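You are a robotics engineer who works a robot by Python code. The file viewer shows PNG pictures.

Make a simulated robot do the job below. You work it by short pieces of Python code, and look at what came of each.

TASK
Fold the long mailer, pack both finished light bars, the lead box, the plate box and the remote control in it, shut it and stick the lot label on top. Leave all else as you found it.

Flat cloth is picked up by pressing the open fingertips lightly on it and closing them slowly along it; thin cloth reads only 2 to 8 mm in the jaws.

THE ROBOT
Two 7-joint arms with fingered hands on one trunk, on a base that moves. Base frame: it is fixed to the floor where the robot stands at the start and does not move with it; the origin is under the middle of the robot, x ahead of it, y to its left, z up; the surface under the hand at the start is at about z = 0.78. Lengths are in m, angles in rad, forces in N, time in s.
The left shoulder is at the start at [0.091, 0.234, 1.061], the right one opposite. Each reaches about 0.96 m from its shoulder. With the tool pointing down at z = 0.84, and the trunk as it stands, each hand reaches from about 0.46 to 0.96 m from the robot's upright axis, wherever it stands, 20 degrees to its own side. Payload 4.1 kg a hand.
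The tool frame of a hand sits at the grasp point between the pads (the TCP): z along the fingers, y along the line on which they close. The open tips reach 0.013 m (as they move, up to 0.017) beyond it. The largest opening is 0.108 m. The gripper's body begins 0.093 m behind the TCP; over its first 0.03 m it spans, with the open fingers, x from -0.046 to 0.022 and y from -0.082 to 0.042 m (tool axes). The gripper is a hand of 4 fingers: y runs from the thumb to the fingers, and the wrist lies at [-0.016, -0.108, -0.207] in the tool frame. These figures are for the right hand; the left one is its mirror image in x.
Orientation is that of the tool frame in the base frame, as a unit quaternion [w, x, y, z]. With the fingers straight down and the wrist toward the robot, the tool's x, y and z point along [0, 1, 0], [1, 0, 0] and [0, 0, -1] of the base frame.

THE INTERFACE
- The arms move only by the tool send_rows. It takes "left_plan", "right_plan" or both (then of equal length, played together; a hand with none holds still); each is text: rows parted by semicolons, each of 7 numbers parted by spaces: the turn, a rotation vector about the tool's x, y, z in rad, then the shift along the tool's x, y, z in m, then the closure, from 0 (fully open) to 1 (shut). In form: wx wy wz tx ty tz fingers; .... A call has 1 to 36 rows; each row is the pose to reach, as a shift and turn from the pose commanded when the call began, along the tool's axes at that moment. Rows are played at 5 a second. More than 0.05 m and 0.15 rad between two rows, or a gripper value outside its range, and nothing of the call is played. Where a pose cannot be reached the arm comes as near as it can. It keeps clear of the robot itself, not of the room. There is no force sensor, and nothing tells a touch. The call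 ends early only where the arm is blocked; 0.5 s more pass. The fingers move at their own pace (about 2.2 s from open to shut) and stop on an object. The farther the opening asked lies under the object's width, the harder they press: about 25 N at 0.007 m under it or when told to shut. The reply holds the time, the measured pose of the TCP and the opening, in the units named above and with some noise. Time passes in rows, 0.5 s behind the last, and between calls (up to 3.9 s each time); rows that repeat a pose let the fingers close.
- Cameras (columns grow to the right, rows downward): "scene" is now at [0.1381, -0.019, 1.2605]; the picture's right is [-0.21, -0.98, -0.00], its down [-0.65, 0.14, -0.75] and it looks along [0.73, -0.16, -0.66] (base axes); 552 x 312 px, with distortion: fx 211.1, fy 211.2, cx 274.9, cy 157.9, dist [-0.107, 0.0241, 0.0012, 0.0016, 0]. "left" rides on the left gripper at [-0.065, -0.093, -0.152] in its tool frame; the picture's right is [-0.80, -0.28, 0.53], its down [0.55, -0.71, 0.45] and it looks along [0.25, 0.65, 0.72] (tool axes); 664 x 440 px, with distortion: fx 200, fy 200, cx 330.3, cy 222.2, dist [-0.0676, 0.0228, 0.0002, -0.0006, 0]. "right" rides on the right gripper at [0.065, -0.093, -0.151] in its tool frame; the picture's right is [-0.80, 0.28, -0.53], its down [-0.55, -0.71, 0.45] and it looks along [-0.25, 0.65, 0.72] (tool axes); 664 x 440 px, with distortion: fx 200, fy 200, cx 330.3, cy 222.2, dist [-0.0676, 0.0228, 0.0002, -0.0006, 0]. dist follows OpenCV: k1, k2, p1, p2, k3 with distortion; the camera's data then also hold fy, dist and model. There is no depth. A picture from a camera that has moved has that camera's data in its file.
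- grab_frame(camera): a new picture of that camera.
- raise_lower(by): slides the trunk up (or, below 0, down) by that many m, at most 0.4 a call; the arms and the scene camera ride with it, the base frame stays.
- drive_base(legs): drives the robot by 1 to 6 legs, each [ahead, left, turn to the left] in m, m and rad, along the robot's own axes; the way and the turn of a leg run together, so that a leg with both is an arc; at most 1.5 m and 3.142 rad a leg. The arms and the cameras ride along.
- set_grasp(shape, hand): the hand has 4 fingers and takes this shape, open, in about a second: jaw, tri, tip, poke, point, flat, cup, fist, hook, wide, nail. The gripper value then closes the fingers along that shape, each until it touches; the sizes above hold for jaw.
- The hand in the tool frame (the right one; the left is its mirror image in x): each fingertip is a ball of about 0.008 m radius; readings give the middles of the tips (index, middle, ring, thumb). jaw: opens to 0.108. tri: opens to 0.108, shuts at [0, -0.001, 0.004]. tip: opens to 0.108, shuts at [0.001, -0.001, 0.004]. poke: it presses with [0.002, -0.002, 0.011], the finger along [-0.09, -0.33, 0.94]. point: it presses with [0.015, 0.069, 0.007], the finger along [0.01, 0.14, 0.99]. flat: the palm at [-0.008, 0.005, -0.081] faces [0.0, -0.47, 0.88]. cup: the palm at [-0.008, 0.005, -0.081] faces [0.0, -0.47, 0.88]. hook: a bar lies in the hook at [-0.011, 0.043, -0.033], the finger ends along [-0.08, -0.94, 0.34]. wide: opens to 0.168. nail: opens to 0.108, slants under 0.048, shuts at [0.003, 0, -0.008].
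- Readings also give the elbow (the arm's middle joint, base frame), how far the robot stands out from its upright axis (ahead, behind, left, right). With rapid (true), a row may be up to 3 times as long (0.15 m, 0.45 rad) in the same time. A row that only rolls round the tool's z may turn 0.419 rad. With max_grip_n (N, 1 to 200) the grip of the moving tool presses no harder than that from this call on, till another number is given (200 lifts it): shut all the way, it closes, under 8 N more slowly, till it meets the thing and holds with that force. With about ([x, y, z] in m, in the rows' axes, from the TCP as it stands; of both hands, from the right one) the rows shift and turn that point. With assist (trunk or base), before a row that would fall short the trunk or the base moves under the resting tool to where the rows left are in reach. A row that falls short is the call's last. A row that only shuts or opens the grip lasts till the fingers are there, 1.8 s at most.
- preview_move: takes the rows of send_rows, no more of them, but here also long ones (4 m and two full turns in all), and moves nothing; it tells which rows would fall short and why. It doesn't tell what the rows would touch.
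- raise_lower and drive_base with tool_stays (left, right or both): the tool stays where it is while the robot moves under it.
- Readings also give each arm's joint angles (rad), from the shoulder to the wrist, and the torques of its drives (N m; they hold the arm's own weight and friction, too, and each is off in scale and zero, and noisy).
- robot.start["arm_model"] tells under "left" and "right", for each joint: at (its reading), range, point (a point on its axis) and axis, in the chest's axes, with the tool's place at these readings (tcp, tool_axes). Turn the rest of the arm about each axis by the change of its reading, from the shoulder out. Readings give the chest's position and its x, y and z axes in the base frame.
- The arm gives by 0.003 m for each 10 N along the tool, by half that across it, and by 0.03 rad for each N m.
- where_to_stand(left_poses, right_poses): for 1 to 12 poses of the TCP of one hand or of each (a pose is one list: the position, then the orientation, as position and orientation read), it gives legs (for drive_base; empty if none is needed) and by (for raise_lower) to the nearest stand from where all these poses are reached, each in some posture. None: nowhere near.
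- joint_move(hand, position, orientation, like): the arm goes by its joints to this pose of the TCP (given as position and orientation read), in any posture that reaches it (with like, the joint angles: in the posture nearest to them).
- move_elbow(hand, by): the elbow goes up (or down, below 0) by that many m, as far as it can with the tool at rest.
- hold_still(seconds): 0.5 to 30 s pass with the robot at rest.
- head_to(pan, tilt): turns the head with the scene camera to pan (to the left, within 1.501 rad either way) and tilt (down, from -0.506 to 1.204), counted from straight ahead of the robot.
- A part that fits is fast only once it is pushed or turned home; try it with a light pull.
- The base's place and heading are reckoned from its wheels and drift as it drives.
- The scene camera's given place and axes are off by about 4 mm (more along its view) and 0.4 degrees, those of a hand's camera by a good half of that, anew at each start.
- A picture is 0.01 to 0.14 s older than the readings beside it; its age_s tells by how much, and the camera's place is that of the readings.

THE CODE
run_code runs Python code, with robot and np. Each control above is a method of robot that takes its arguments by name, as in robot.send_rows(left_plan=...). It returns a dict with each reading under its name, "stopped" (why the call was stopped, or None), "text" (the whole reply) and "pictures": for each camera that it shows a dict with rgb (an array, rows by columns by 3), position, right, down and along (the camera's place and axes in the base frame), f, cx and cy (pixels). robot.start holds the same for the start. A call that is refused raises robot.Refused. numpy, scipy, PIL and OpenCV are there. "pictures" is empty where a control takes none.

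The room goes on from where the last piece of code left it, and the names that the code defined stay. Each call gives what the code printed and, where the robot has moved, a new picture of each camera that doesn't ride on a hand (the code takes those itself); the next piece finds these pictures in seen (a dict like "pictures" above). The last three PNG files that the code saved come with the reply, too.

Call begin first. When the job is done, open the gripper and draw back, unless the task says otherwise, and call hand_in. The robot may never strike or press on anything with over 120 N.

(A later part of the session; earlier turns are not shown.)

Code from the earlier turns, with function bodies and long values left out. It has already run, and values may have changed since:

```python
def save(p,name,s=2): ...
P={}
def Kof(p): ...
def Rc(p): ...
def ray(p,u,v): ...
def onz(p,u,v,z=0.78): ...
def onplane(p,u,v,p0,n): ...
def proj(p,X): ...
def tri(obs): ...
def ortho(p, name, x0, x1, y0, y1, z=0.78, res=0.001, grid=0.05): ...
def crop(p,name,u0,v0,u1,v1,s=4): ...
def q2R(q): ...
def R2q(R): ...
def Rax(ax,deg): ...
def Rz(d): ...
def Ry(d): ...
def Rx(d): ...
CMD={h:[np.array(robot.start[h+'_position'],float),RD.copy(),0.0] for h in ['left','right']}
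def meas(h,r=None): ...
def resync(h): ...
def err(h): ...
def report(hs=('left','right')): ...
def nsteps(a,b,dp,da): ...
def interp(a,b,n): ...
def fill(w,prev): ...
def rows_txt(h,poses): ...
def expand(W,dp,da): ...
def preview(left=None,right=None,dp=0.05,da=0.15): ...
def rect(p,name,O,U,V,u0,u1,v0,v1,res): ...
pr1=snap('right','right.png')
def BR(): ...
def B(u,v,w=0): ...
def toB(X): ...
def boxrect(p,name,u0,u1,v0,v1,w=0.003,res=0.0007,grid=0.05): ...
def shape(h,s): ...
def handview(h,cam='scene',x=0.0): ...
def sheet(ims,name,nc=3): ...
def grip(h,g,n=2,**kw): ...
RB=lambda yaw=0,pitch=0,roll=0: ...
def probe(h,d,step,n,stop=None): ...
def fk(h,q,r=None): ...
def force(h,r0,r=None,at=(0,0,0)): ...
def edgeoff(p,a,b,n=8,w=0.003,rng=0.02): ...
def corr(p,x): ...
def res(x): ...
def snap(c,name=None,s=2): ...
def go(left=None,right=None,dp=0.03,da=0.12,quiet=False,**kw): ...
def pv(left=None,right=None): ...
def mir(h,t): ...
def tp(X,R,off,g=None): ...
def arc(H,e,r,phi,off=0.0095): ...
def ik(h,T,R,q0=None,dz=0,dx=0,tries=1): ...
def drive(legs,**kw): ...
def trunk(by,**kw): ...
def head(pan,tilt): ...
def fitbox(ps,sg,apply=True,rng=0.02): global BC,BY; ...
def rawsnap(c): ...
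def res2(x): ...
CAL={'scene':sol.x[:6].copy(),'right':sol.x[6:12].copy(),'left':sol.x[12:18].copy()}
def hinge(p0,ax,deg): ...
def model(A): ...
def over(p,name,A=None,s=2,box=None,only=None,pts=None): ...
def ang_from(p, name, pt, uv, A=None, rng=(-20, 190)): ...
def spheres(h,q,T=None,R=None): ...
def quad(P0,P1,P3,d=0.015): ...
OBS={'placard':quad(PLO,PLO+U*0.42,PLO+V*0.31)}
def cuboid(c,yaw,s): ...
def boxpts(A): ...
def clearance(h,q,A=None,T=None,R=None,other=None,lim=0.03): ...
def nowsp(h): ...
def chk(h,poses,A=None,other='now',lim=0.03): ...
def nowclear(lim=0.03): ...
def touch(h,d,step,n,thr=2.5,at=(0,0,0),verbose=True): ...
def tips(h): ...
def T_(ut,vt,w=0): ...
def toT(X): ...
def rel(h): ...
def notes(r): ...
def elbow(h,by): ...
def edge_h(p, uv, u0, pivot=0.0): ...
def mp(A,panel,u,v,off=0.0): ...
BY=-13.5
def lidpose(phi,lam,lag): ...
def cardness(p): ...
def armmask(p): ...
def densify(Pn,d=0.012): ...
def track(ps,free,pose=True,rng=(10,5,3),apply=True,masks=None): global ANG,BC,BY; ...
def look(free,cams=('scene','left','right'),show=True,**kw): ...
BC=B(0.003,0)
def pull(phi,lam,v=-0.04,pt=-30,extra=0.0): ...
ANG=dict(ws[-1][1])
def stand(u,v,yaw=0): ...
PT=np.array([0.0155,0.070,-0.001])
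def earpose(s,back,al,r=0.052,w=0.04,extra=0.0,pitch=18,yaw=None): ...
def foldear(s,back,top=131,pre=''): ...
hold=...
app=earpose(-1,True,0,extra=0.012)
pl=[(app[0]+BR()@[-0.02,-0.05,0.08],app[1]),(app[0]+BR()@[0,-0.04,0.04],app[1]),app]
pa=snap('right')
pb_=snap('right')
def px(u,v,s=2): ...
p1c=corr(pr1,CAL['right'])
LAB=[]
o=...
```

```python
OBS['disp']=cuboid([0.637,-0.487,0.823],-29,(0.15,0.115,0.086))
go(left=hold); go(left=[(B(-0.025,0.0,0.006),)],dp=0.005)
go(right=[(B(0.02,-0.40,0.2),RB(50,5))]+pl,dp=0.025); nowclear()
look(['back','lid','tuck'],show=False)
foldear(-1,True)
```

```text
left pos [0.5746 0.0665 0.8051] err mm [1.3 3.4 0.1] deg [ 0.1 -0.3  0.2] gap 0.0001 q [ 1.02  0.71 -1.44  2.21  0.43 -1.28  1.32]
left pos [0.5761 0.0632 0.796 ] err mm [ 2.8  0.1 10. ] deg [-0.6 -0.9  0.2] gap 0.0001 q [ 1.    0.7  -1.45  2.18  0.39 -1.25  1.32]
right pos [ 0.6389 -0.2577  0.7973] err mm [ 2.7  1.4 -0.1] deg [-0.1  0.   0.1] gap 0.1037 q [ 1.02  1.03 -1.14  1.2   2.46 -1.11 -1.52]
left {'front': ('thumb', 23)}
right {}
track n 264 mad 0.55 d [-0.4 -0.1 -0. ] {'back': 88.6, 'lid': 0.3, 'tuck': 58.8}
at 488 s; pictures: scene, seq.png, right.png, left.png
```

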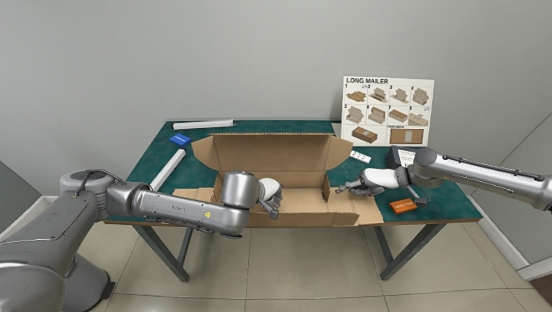

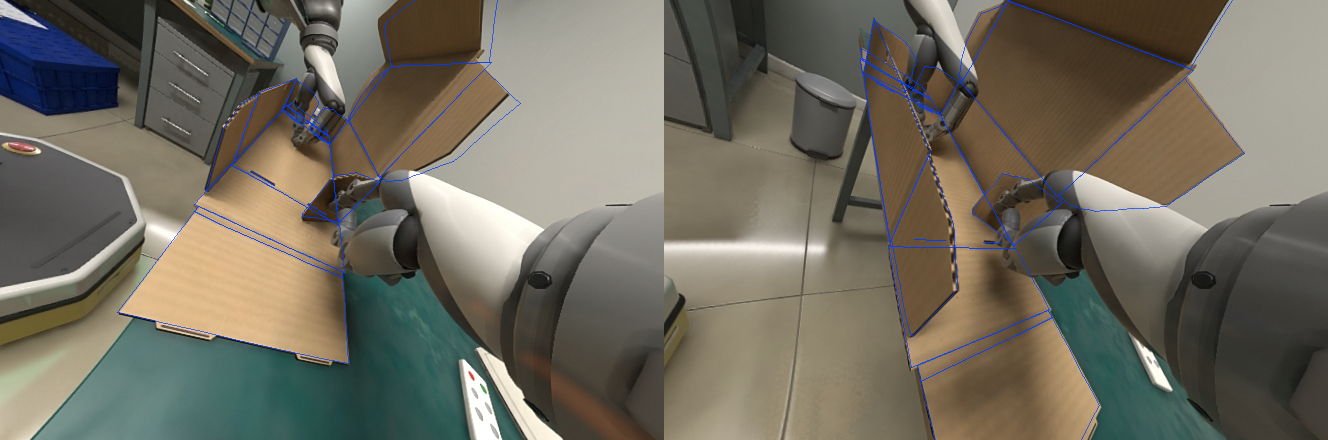

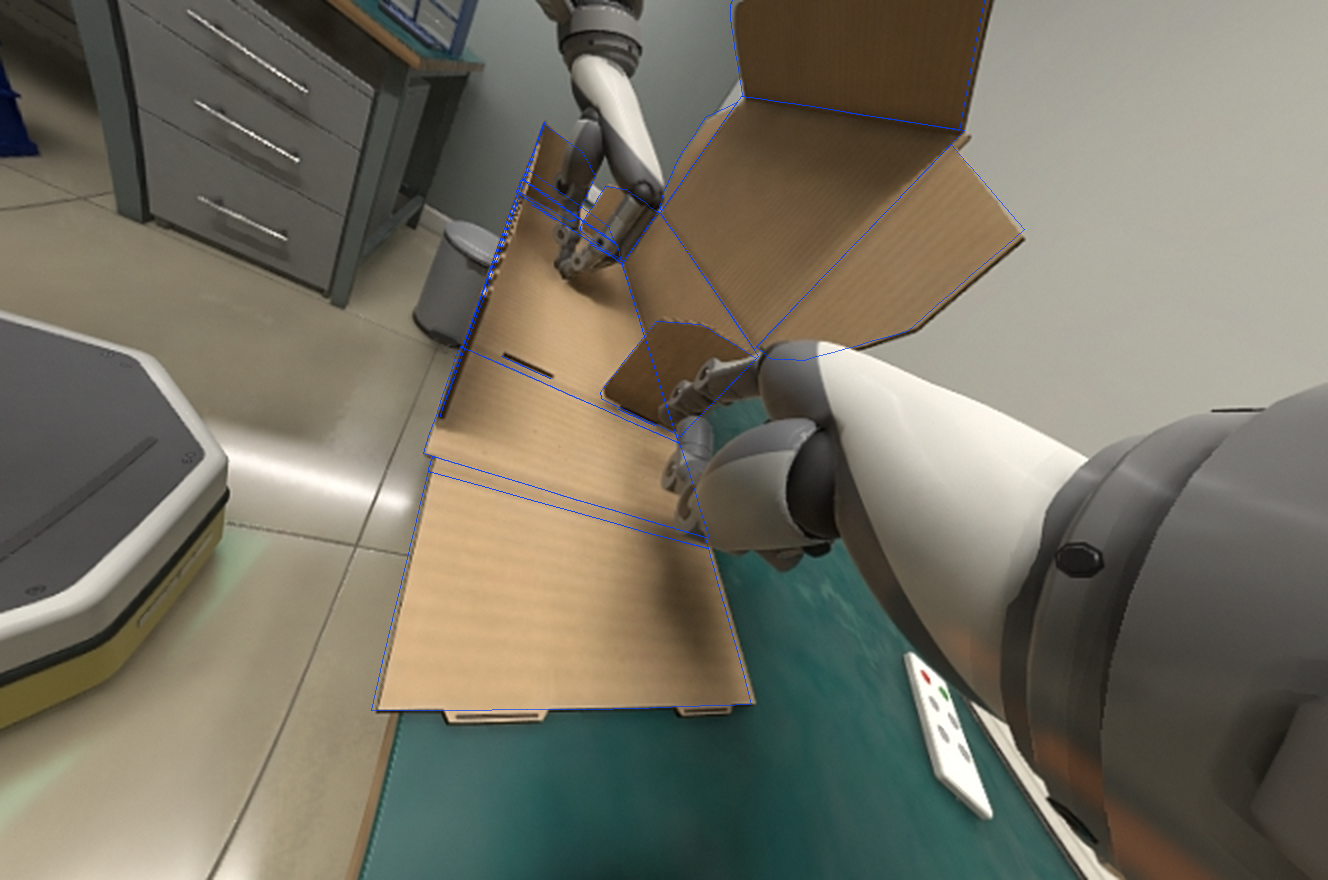

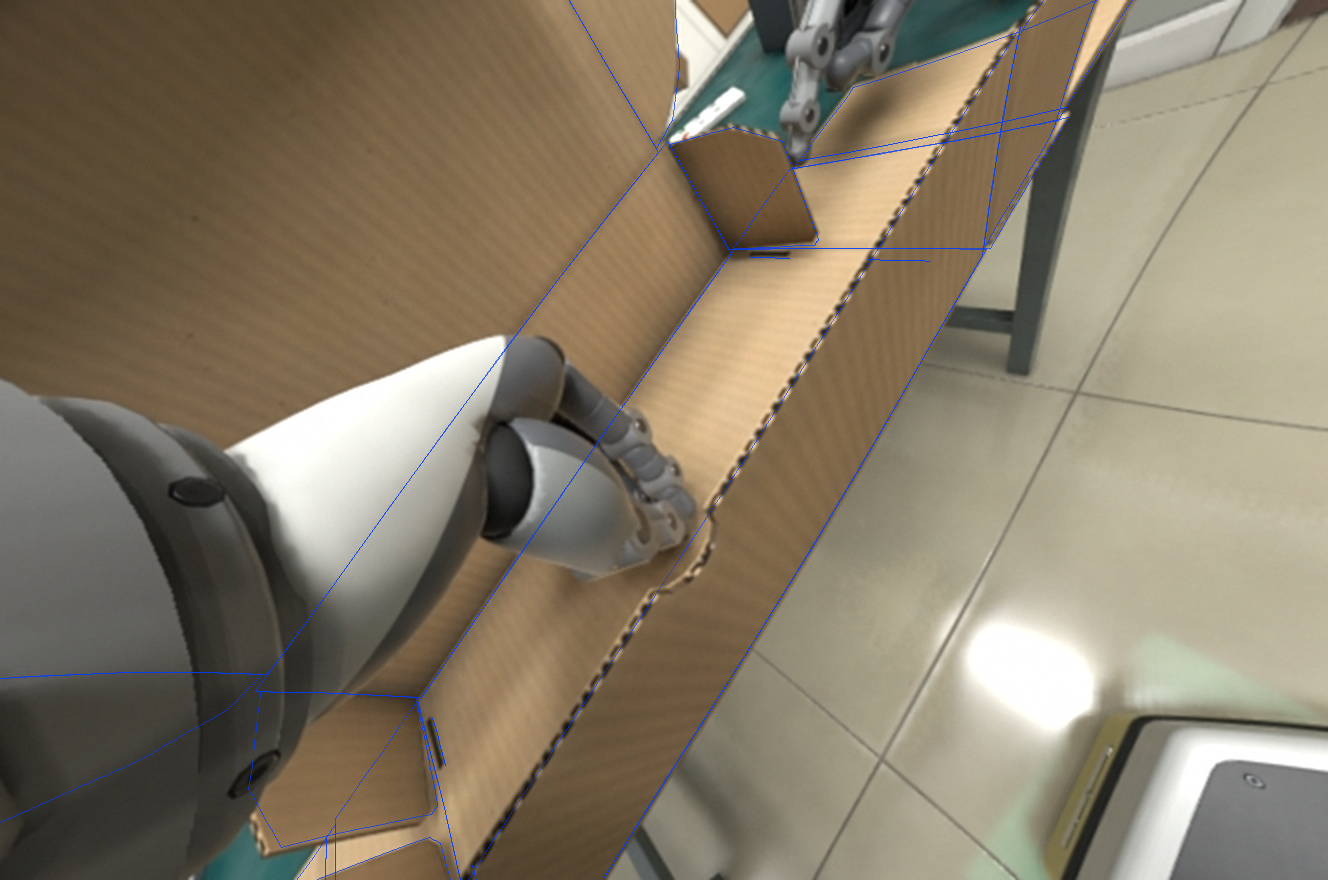

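```python
app=earpose(-1,False,0,extra=0.015)
pl=[(CMD['right'][0]+BR()@[0,-0.06,0.03],),(app[0]+BR()@[0,-0.06,0.03],app[1]),app]
go(right=pl,dp=0.025); nowclear()
foldear(-1,False)
```

```text
right pos [ 0.4176 -0.2035  0.7945] err mm [ 3.5  2.9 -2.9] deg [-0.1  0.1  0.1] gap 0.1037 q [ 0.66  1.63 -1.2   2.26  2.31 -0.25 -1.18]
left {'front': ('thumb', 23)}
right {}
at 500 s; pictures: scene, seq.png, right.png, left.png
```

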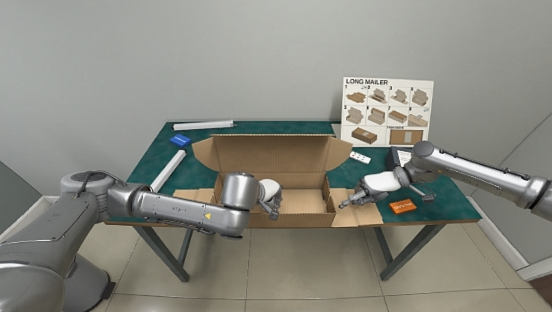

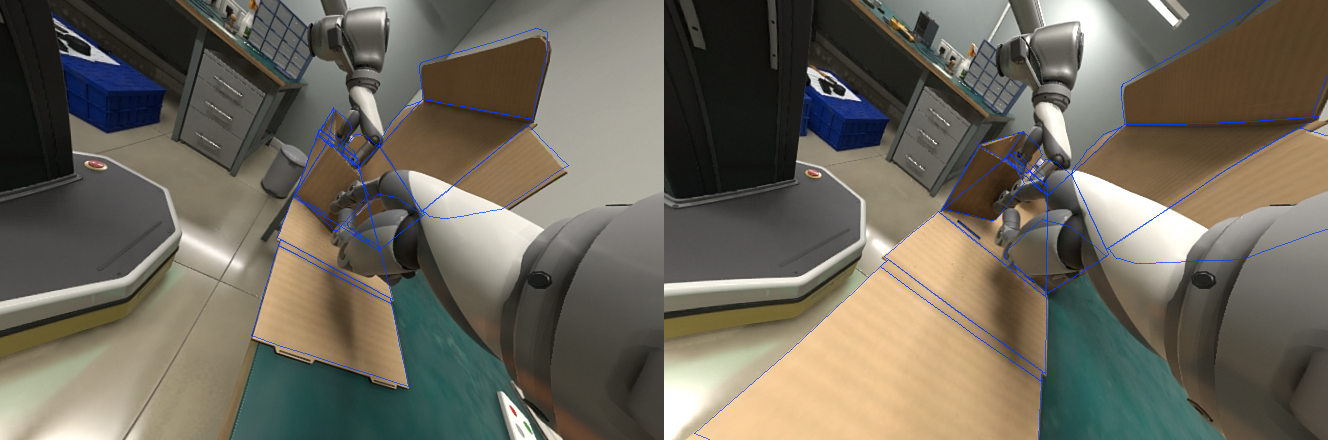

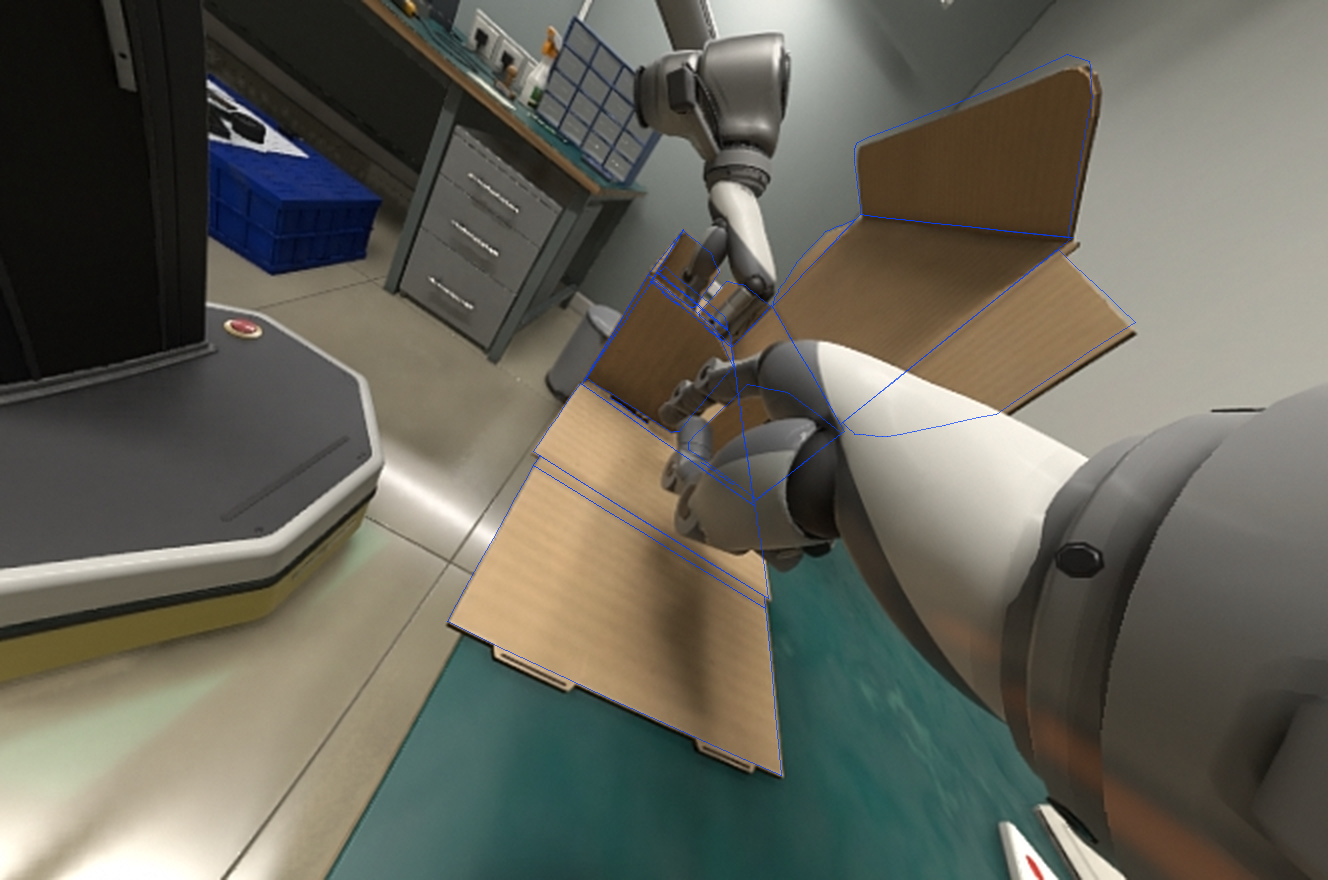

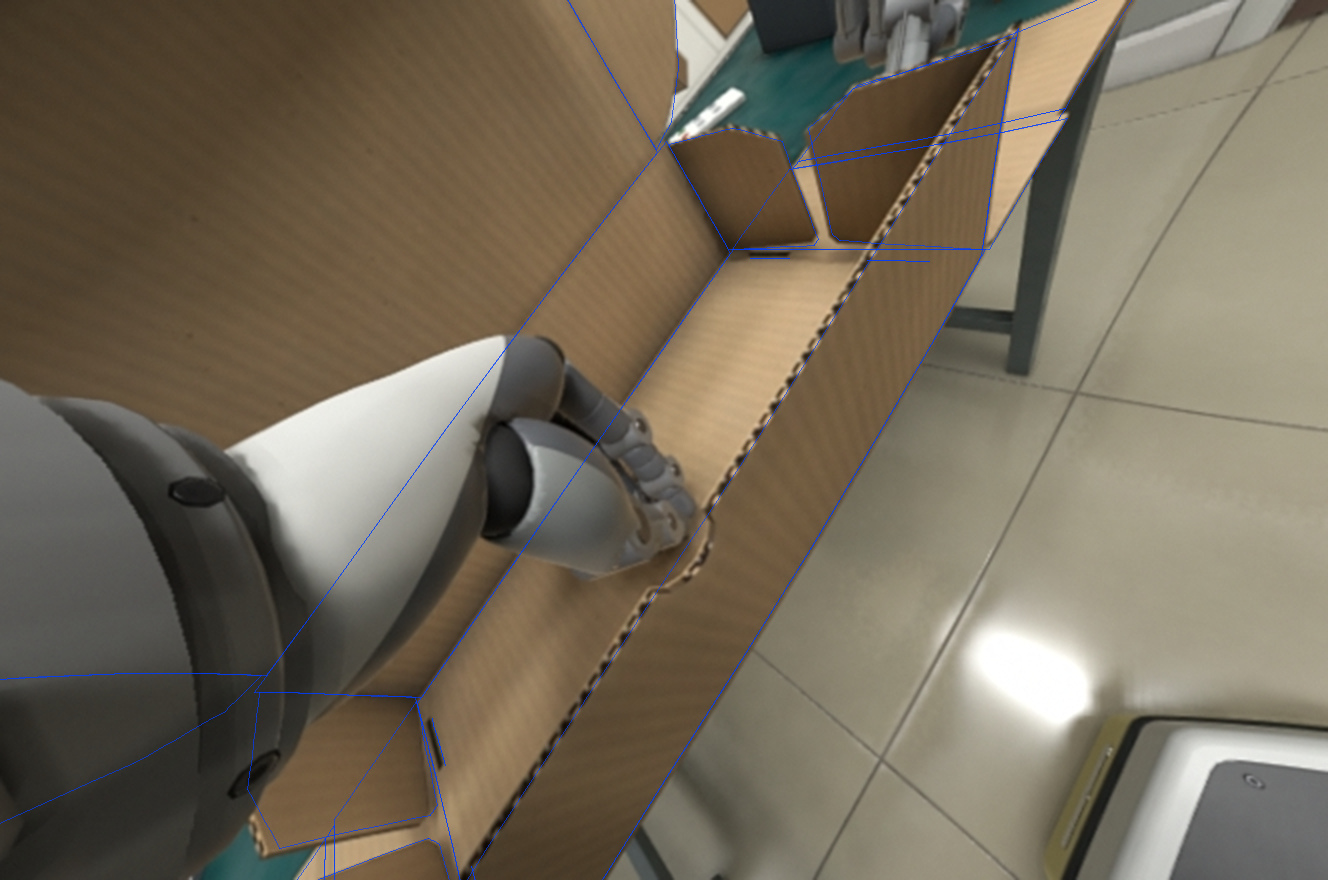

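```python
go(right=[(CMD['right'][0]+BR()@[0,-0.05,0.06],),(B(-0.06,-0.40,0.16),RB(40,5))],dp=0.025,quiet=True)
go(left=[(B(-0.025,0,0.03),),(B(0.0,0,0.03),RB(-30,10)),(B(0.0,0,0.022),)],dp=0.01,quiet=True)
go(left=[(B(0.0,0,0.011),)],dp=0.004); nowclear()
C0=BC.copy()
go(left=[(B(-0.04,0,0.011),)],dp=0.004)
BC=B(-0.038,0)
look(['back','lid','tuck']); print(toT(BC),BY,tips('left')[0])
```

```text
left pos [0.5976 0.0583 0.7944] err mm [0.4 1.  3.4] deg [-0.  -0.2  0. ] gap 0.0001 q [ 0.92  0.72 -1.46  2.13  0.16 -1.14  1.35]
left {'front': ('thumb', 28)}
right {}
left pos [0.5618 0.0657 0.794 ] err mm [ 3.5 -0.8  3. ] deg [-0.3 -0.4  0.3] gap 0.0001 q [ 0.87  0.71 -1.47  2.22  0.08 -1.24  1.37]
track n 325 mad 1.17 d [34.7  0.1  0.2] {'back': 84.6, 'lid': 4.7, 'tuck': 56.8}
[0.0645 0.2486 0.    ] -13.058556640238008 [-0.0275 -0.013   0.0114]
at 509 s; pictures: scene, scene.png, left.png, right.png
```

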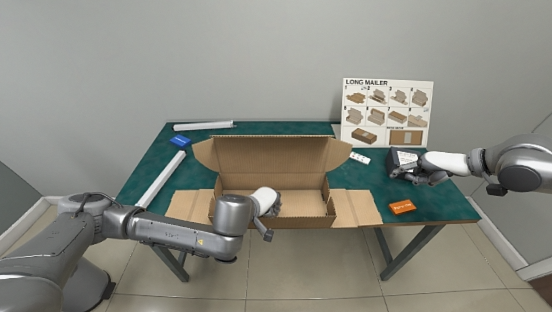

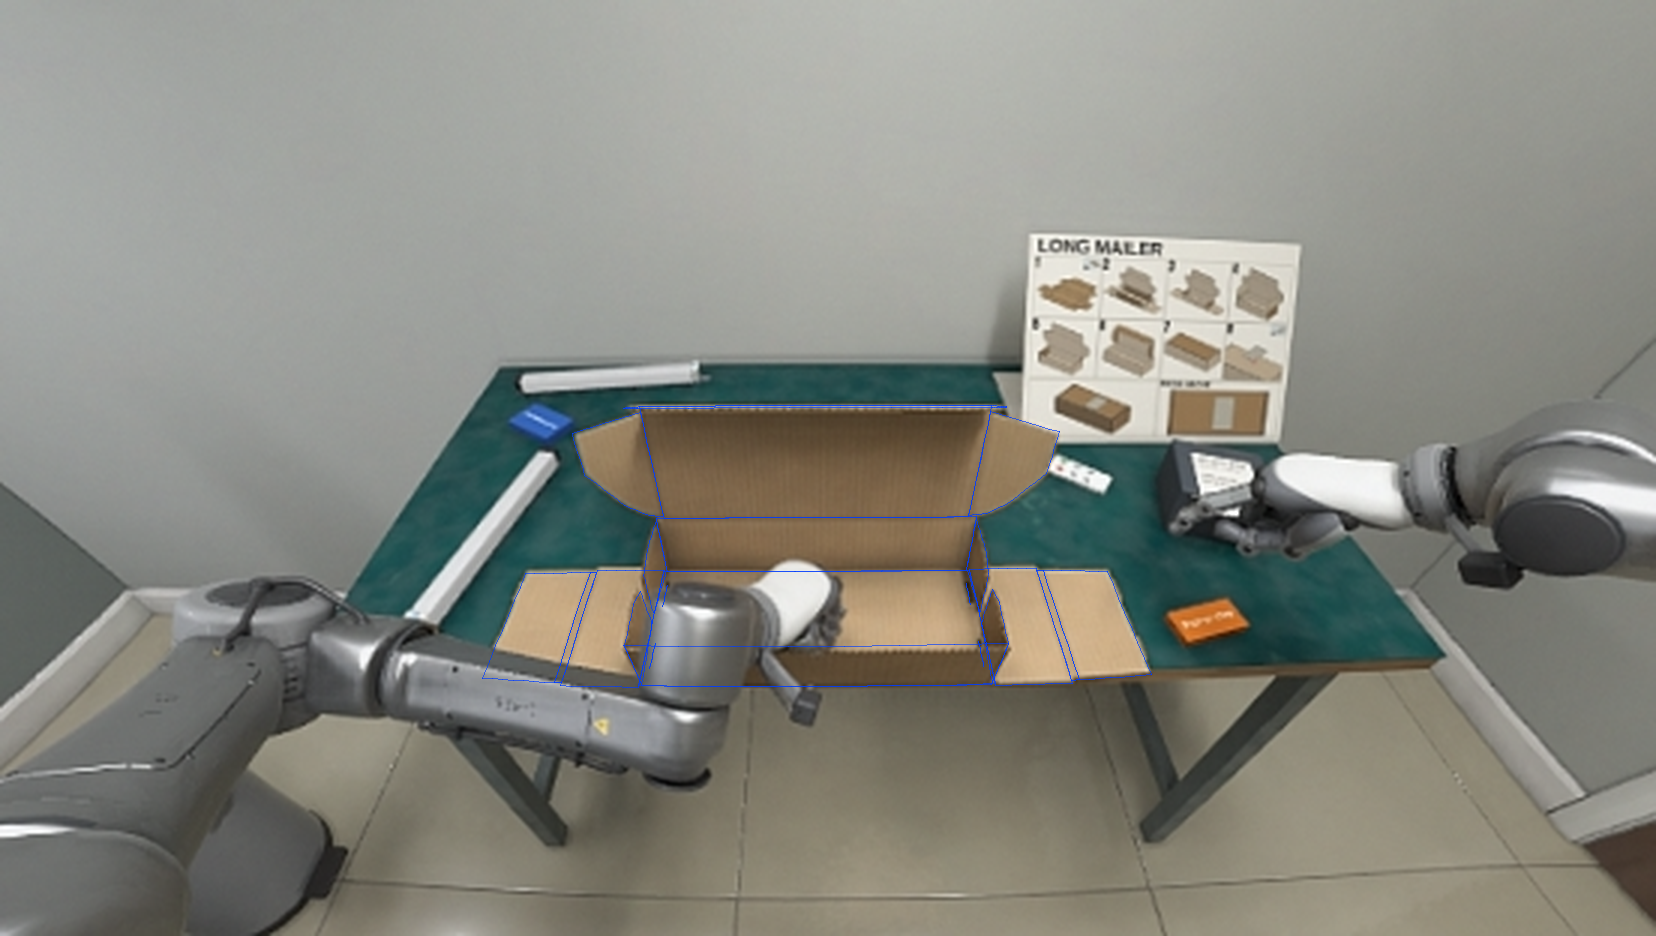

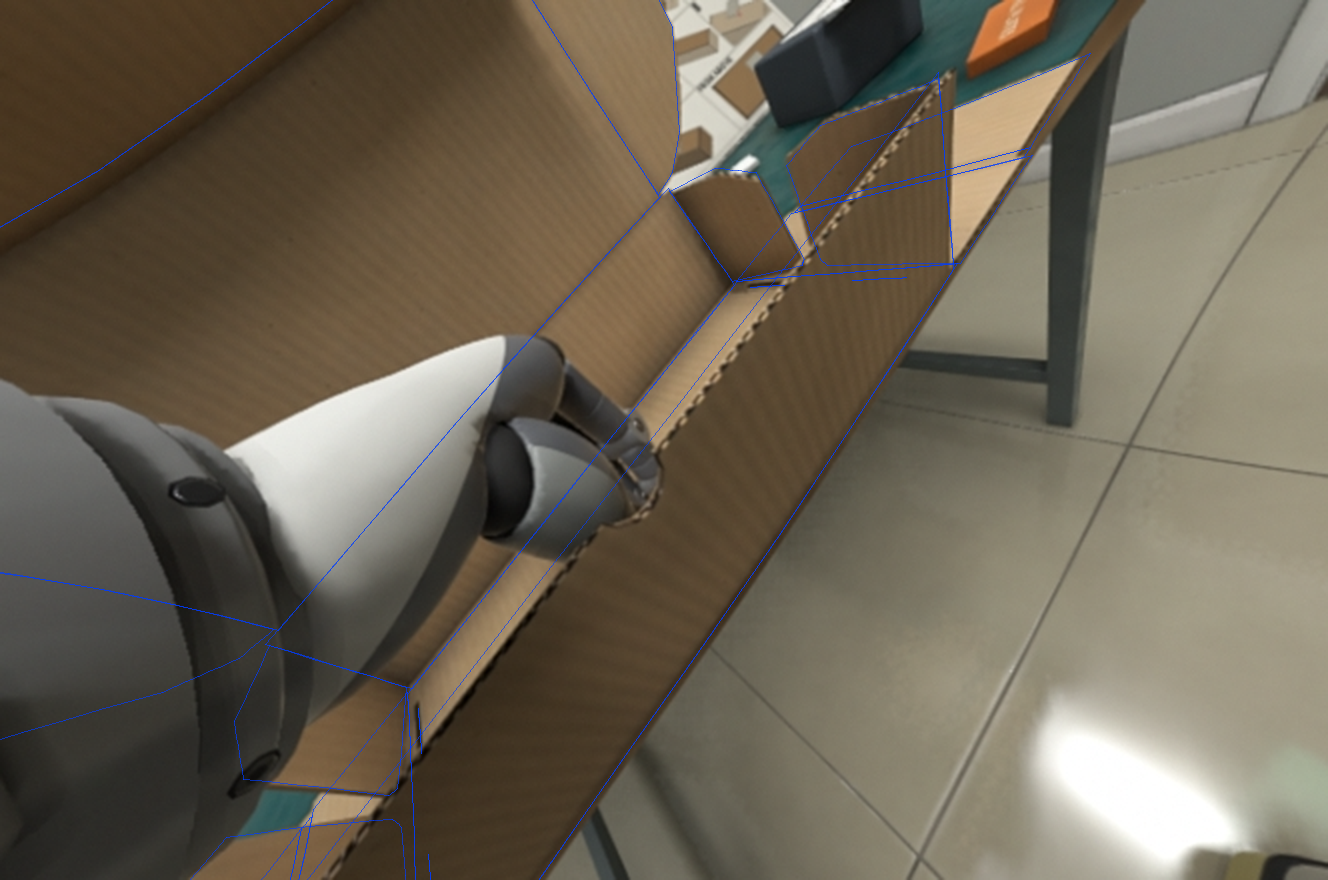

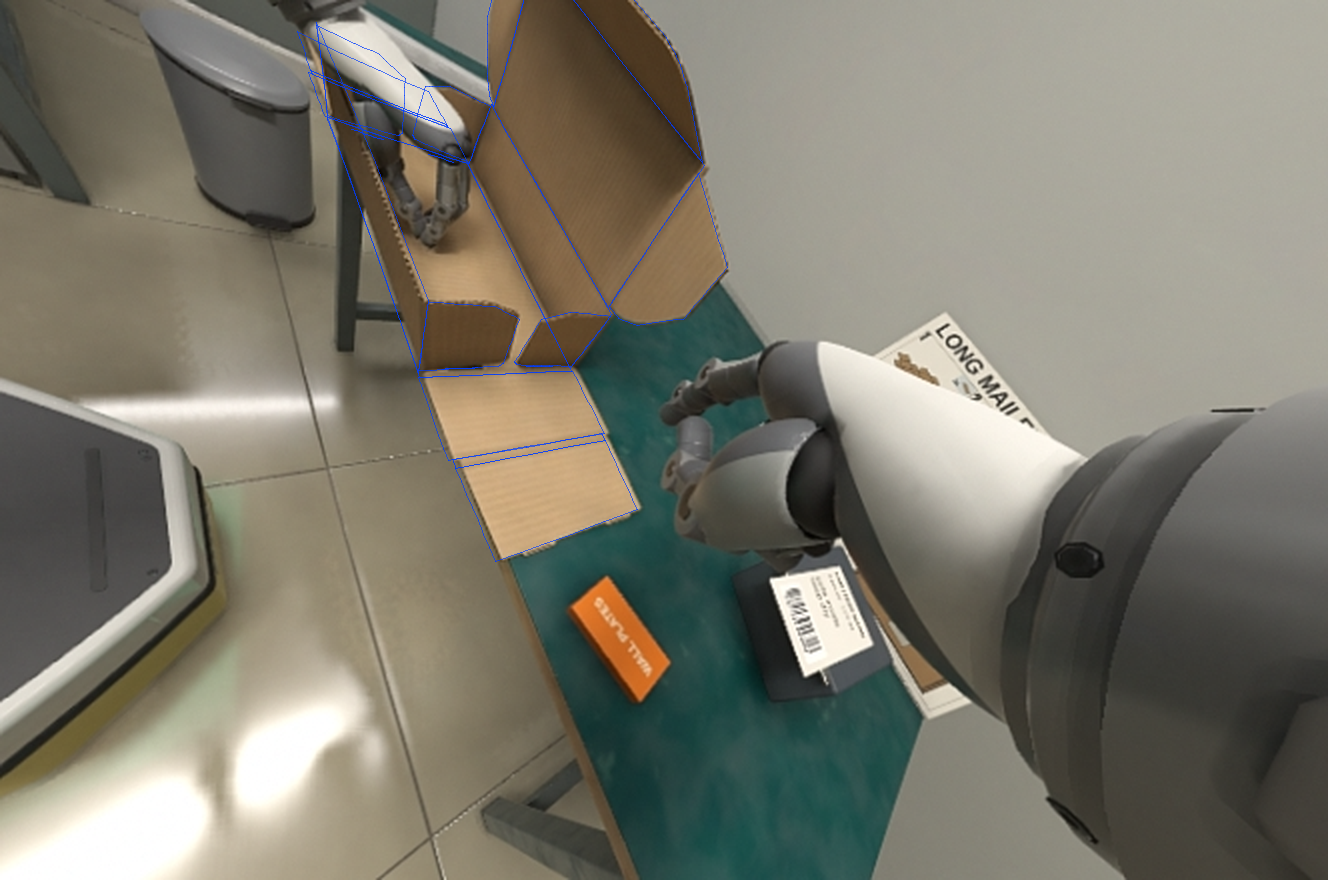

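```python
BC=C0.copy(); ANG.update(back=88.5,lid=0.5,tuck=59,front=85)
go(left=[(B(-0.025,0,0.025),RB(-30,5)),(B(-0.02,0,0.06),RB(-30,5)),(B(-0.03,0,0.12),RB(-20,5)),(B(-0.05,0,0.13),RB(-5,0))],dp=0.015,quiet=True)
drive([[-0.15,0,0]])
look(['back','lid','tuck'],show=False)
go(left=[(B(-0.08,-0.003,0.13),RB(0,0),0.6),(B(-0.08,-0.003,0.04),RB(0,0),0.6)],dp=0.015); 
grip('left',1.0,max_grip_n=12); print(tips('left'))
go(left=[(CMD['left'][0]+BR()@[-0.038,0,0],)],dp=0.005); BC=B(-0.038,0)
grip('left',0.6); go(left=[(CMD['left'][0]+[0,0,0.09],)],dp=0.015)
look(['back','lid','tuck']); print(toT(BC),BY)
```

```text
[] None [-0.0779, 0.2195, -0.238]
track n 371 mad 0.46 d [-4.7  0.4 -0.5] {'back': 83.4, 'lid': 3.7, 'tuck': 61.5}
left pos [0.514  0.0737 0.8216] err mm [-0.2 -1.   1.6] deg [-0.1 -0.1  0.2] gap 0.0435 q [ 1.08  0.55 -1.34  1.95  0.5  -1.54  1.62]
[[-0.0727 -0.013   0.037 ]
 [-0.072   0.0056  0.0372]
 [-0.0728  0.0237  0.0418]
 [-0.0884 -0.0044  0.039 ]]
left pos [0.4787 0.0853 0.8217] err mm [1.4 1.7 1.7] deg [-0.3 -0.2  0.2] gap 0.0001 q [ 1.05  0.55 -1.36  2.06  0.46 -1.63  1.67]
left pos [0.4783 0.0851 0.9125] err mm [1.  1.5 2.5] deg [-0.1 -0.1  0.2] gap 0.0433 q [ 1.17  0.59 -1.23  2.16  0.65 -1.76  1.66]
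track n 379 mad 0.46 d [3.5 1.6 0.8] {'back': 87.9, 'lid': -0.9, 'tuck': 61.3}
[0.0287 0.251  0.    ] -12.811672826675187
at 528 s; pictures: scene, scene.png, left.png, right.png
```

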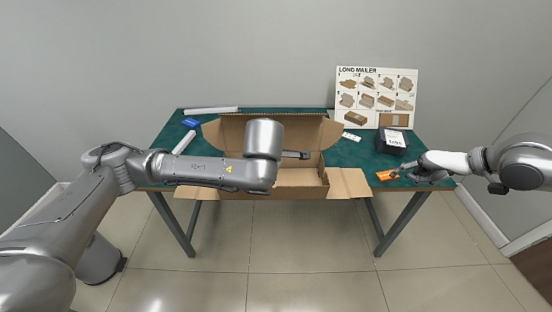

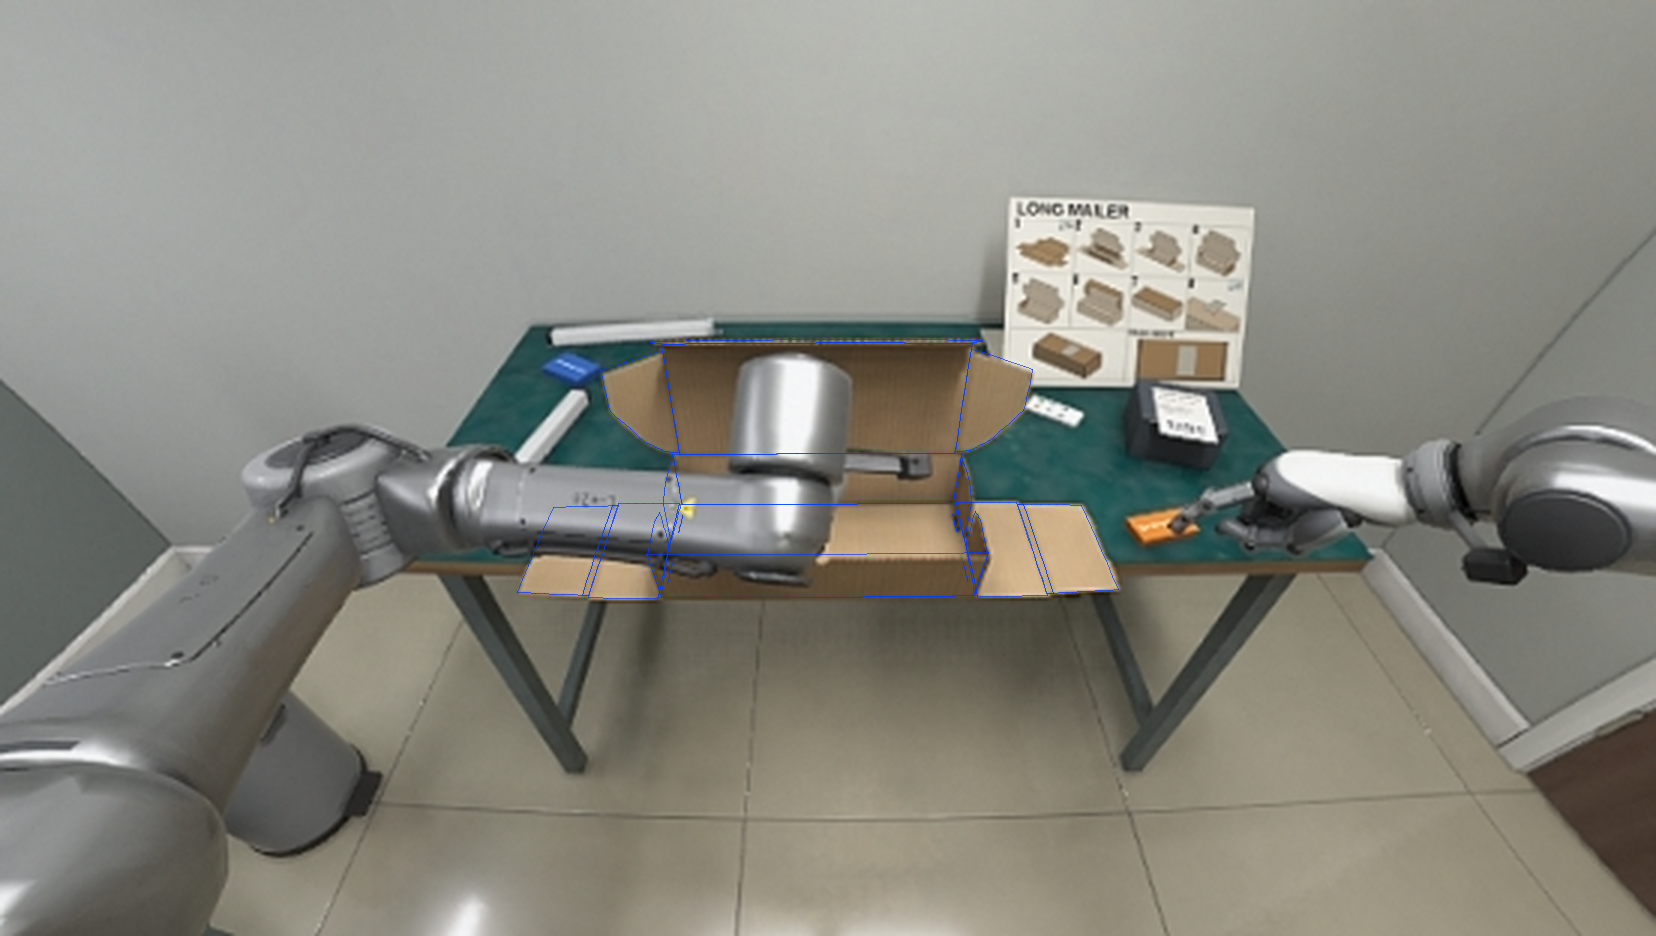

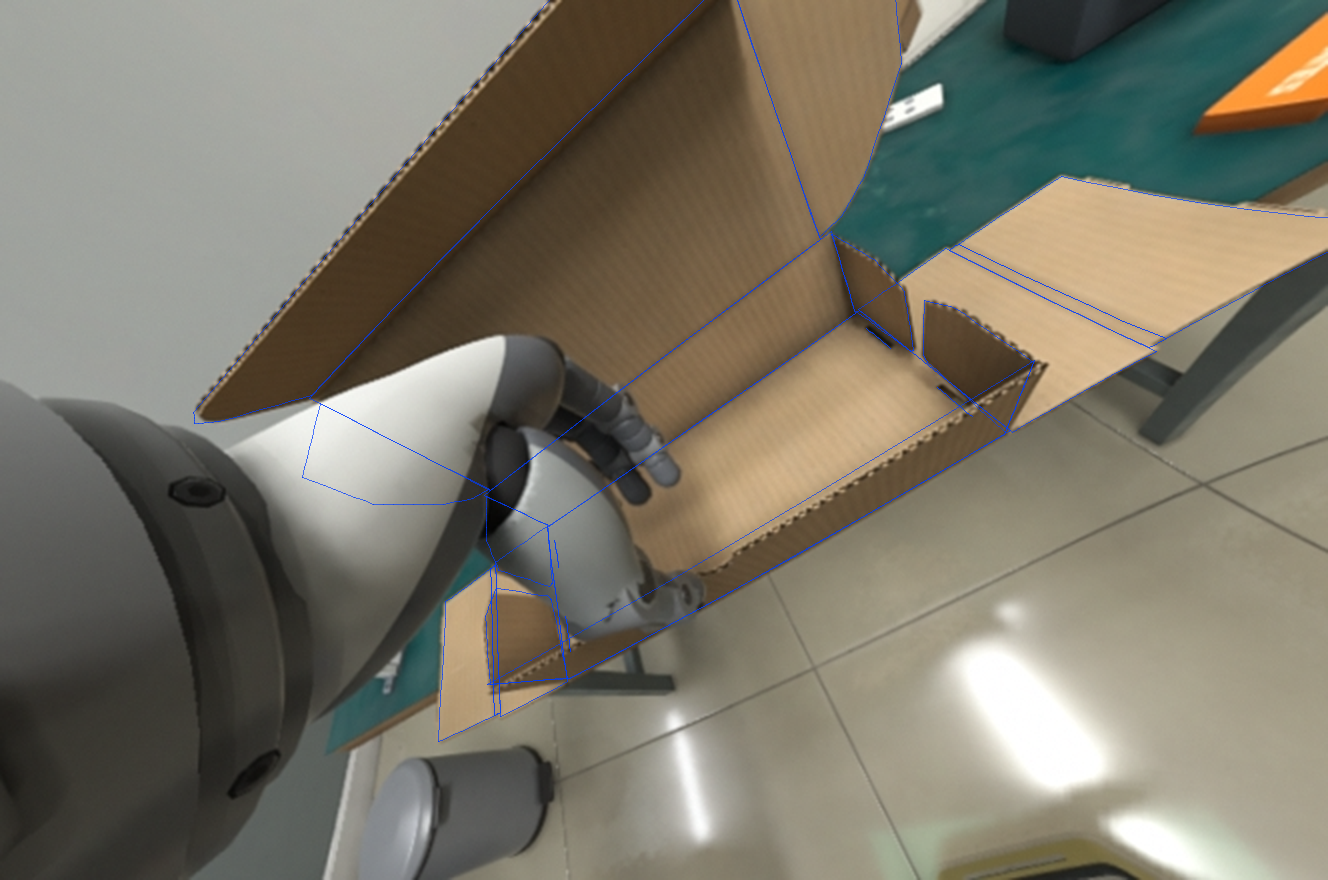

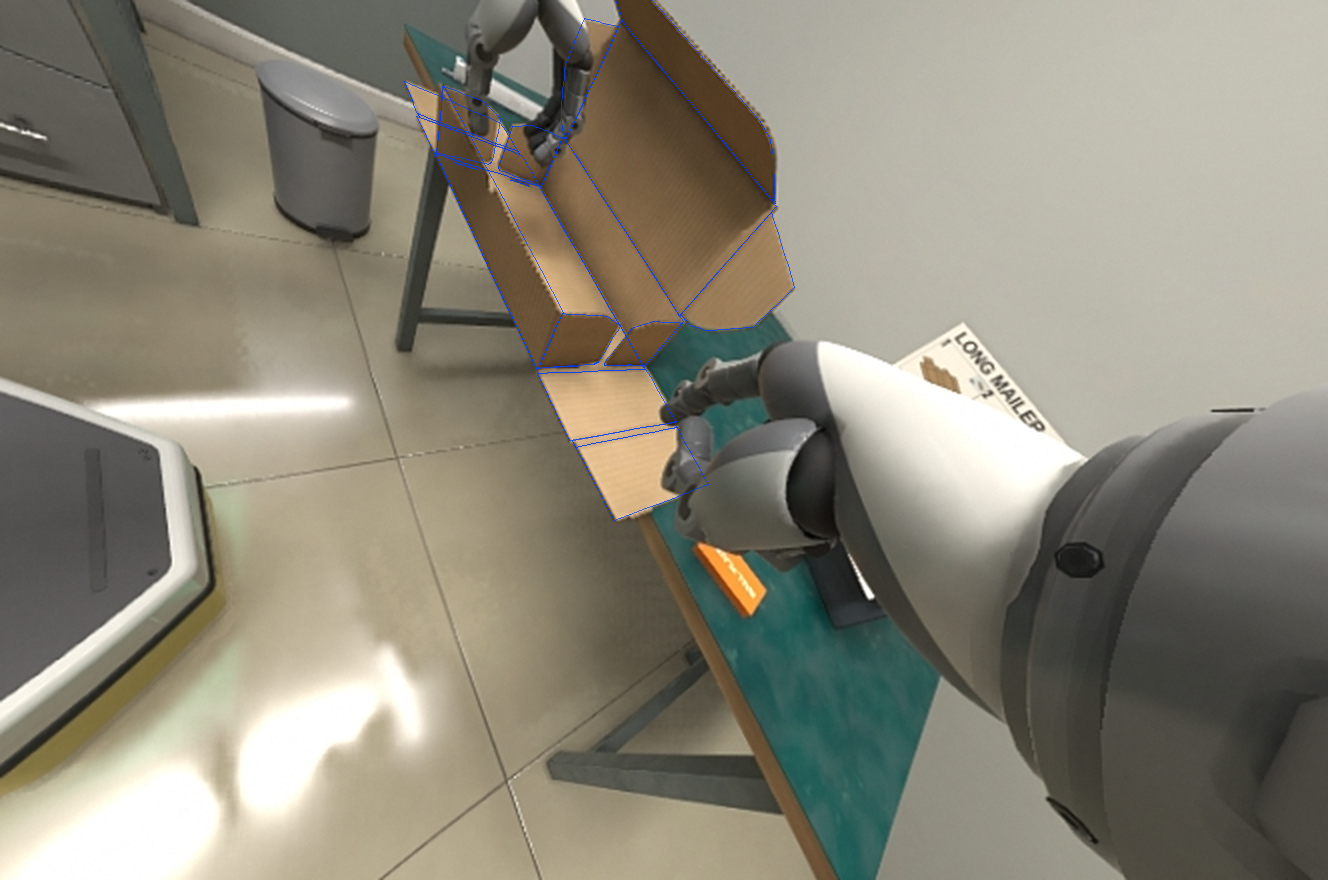

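```python
ANG['front']=81
go(left=[(B(-0.03,0.0,0.125),RB(-30,5),1.0),(B(0.0,0.0,0.085),RB(-30,8)),(B(0.003,0.0,0.025),RB(-30,8))],dp=0.015,quiet=True)
go(left=[(B(0.003,0.0,0.007),)],dp=0.005); nowclear()
def sidest(s,out,dbl):
    n='L' if s>0 else 'R'; A=dict(ANG); A['out'+n]=out; A['sp'+n]=dbl/2; A['in'+n]=dbl/2; return A
def sidept(s,out,dbl,u,r=0.05,extra=0.0):
    A=sidest(s,out,dbl); return mp(A,'inL' if s>0 else 'inR',u,s*(0.274+r),-0.0095-extra),A
def stageA(s):
    h='left' if s>0 else 'right'; pt=mir(h,PT); out=[]
    for o_,d_,u,yaw,pit in [(5,4,-0.052,25,32),(15,12,-0.048,25,32),(30,15,-0.04,30,32),(45,16,-0.03,35,30),(60,16,-0.025,40,28),(75,17,-0.02,45,28),(89,20,-0.02,50,28),(90,45,-0.02,50,25),(90,70,-0.02,50,20),(90,90,-0.02,50,15)]:
        X,A=sidept(s,o_,d_,u); out.append((tp(X,RB(-s*yaw,pit),pt),A))
    R=RB(-s*25,32)
    app=[tp(B(-0.11,s*0.335,0.05),R,pt),tp(B(-0.10,s*0.33,-0.025),R,pt),tp(B(-0.053,s*0.324,-0.028),R,pt)]
    return app,out
app,ws=stageA(-1)
chk('right',app+[w[0] for w in ws],A=[ANG]*3+[w[1] for w in ws],lim=0.025)
pv(right=app+[w[0] for w in ws])
ps=look(['back','lid','tuck'],show=False); over(P['left'],'left.png');
```

```text
left pos [0.5616 0.0683 0.7949] err mm [-0.9  0.5  7.9] deg [-0.2 -0.2 -0. ] gap 0.0 q [ 0.98  0.64 -1.31  1.82  0.4  -0.98  1.11]
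left {}
right {}
0 ikerr 0.0 margin 0.28 [ 0.6  1.6 -1.3  2.2  2.2  0.5 -0.9] {}
1 ikerr 0.0 margin 0.45 [ 0.4  1.4 -1.3  2.1  2.1  0.5 -0.8] {}
2 ikerr 0.0 margin 0.55 [ 0.6  1.4 -1.4  2.   2.1  0.5 -0.8] {}
3 ikerr 0.0 margin 0.47 [ 0.7  1.4 -1.5  2.   2.2  0.5 -0.8] {}
4 ikerr 0.0 margin 0.42 [ 0.8  1.5 -1.5  2.1  2.3  0.5 -0.9] {}
5 ikerr 0.0 margin 0.40 [ 1.   1.5 -1.6  2.1  2.2  0.4 -0.8] {}
6 ikerr 0.0 margin 0.40 [ 1.2  1.5 -1.7  2.1  2.3  0.3 -0.8] {}
7 ikerr 0.0 margin 0.40 [ 1.4  1.5 -1.8  2.1  2.2  0.2 -0.7] {}
8 ikerr 0.0 margin 0.41 [ 1.4  1.5 -1.8  2.1  2.2  0.2 -0.6] {}
9 ikerr 0.0 margin 0.42 [ 1.4  1.4 -1.8  2.1  2.1  0.1 -0.6] {}
10 ikerr 0.0 margin 0.42 [ 1.6  1.3 -2.   2.1  2.3  0.2 -0.7] {}
11 ikerr 0.0 margin 0.36 [ 1.8  1.2 -2.2  2.1  2.4  0.3 -0.7] {}
12 ikerr 0.0 margin 0.24 [ 1.8  1.1 -2.3  2.1  2.5  0.3 -0.7] {}
14 rows: ['every row is in reach']
track n 363 mad 0.44 d [-1.2  0.4  0.2] {'back': 86.8, 'lid': -0.2, 'tuck': 63.0}
at 532 s; pictures: scene, left.png
```

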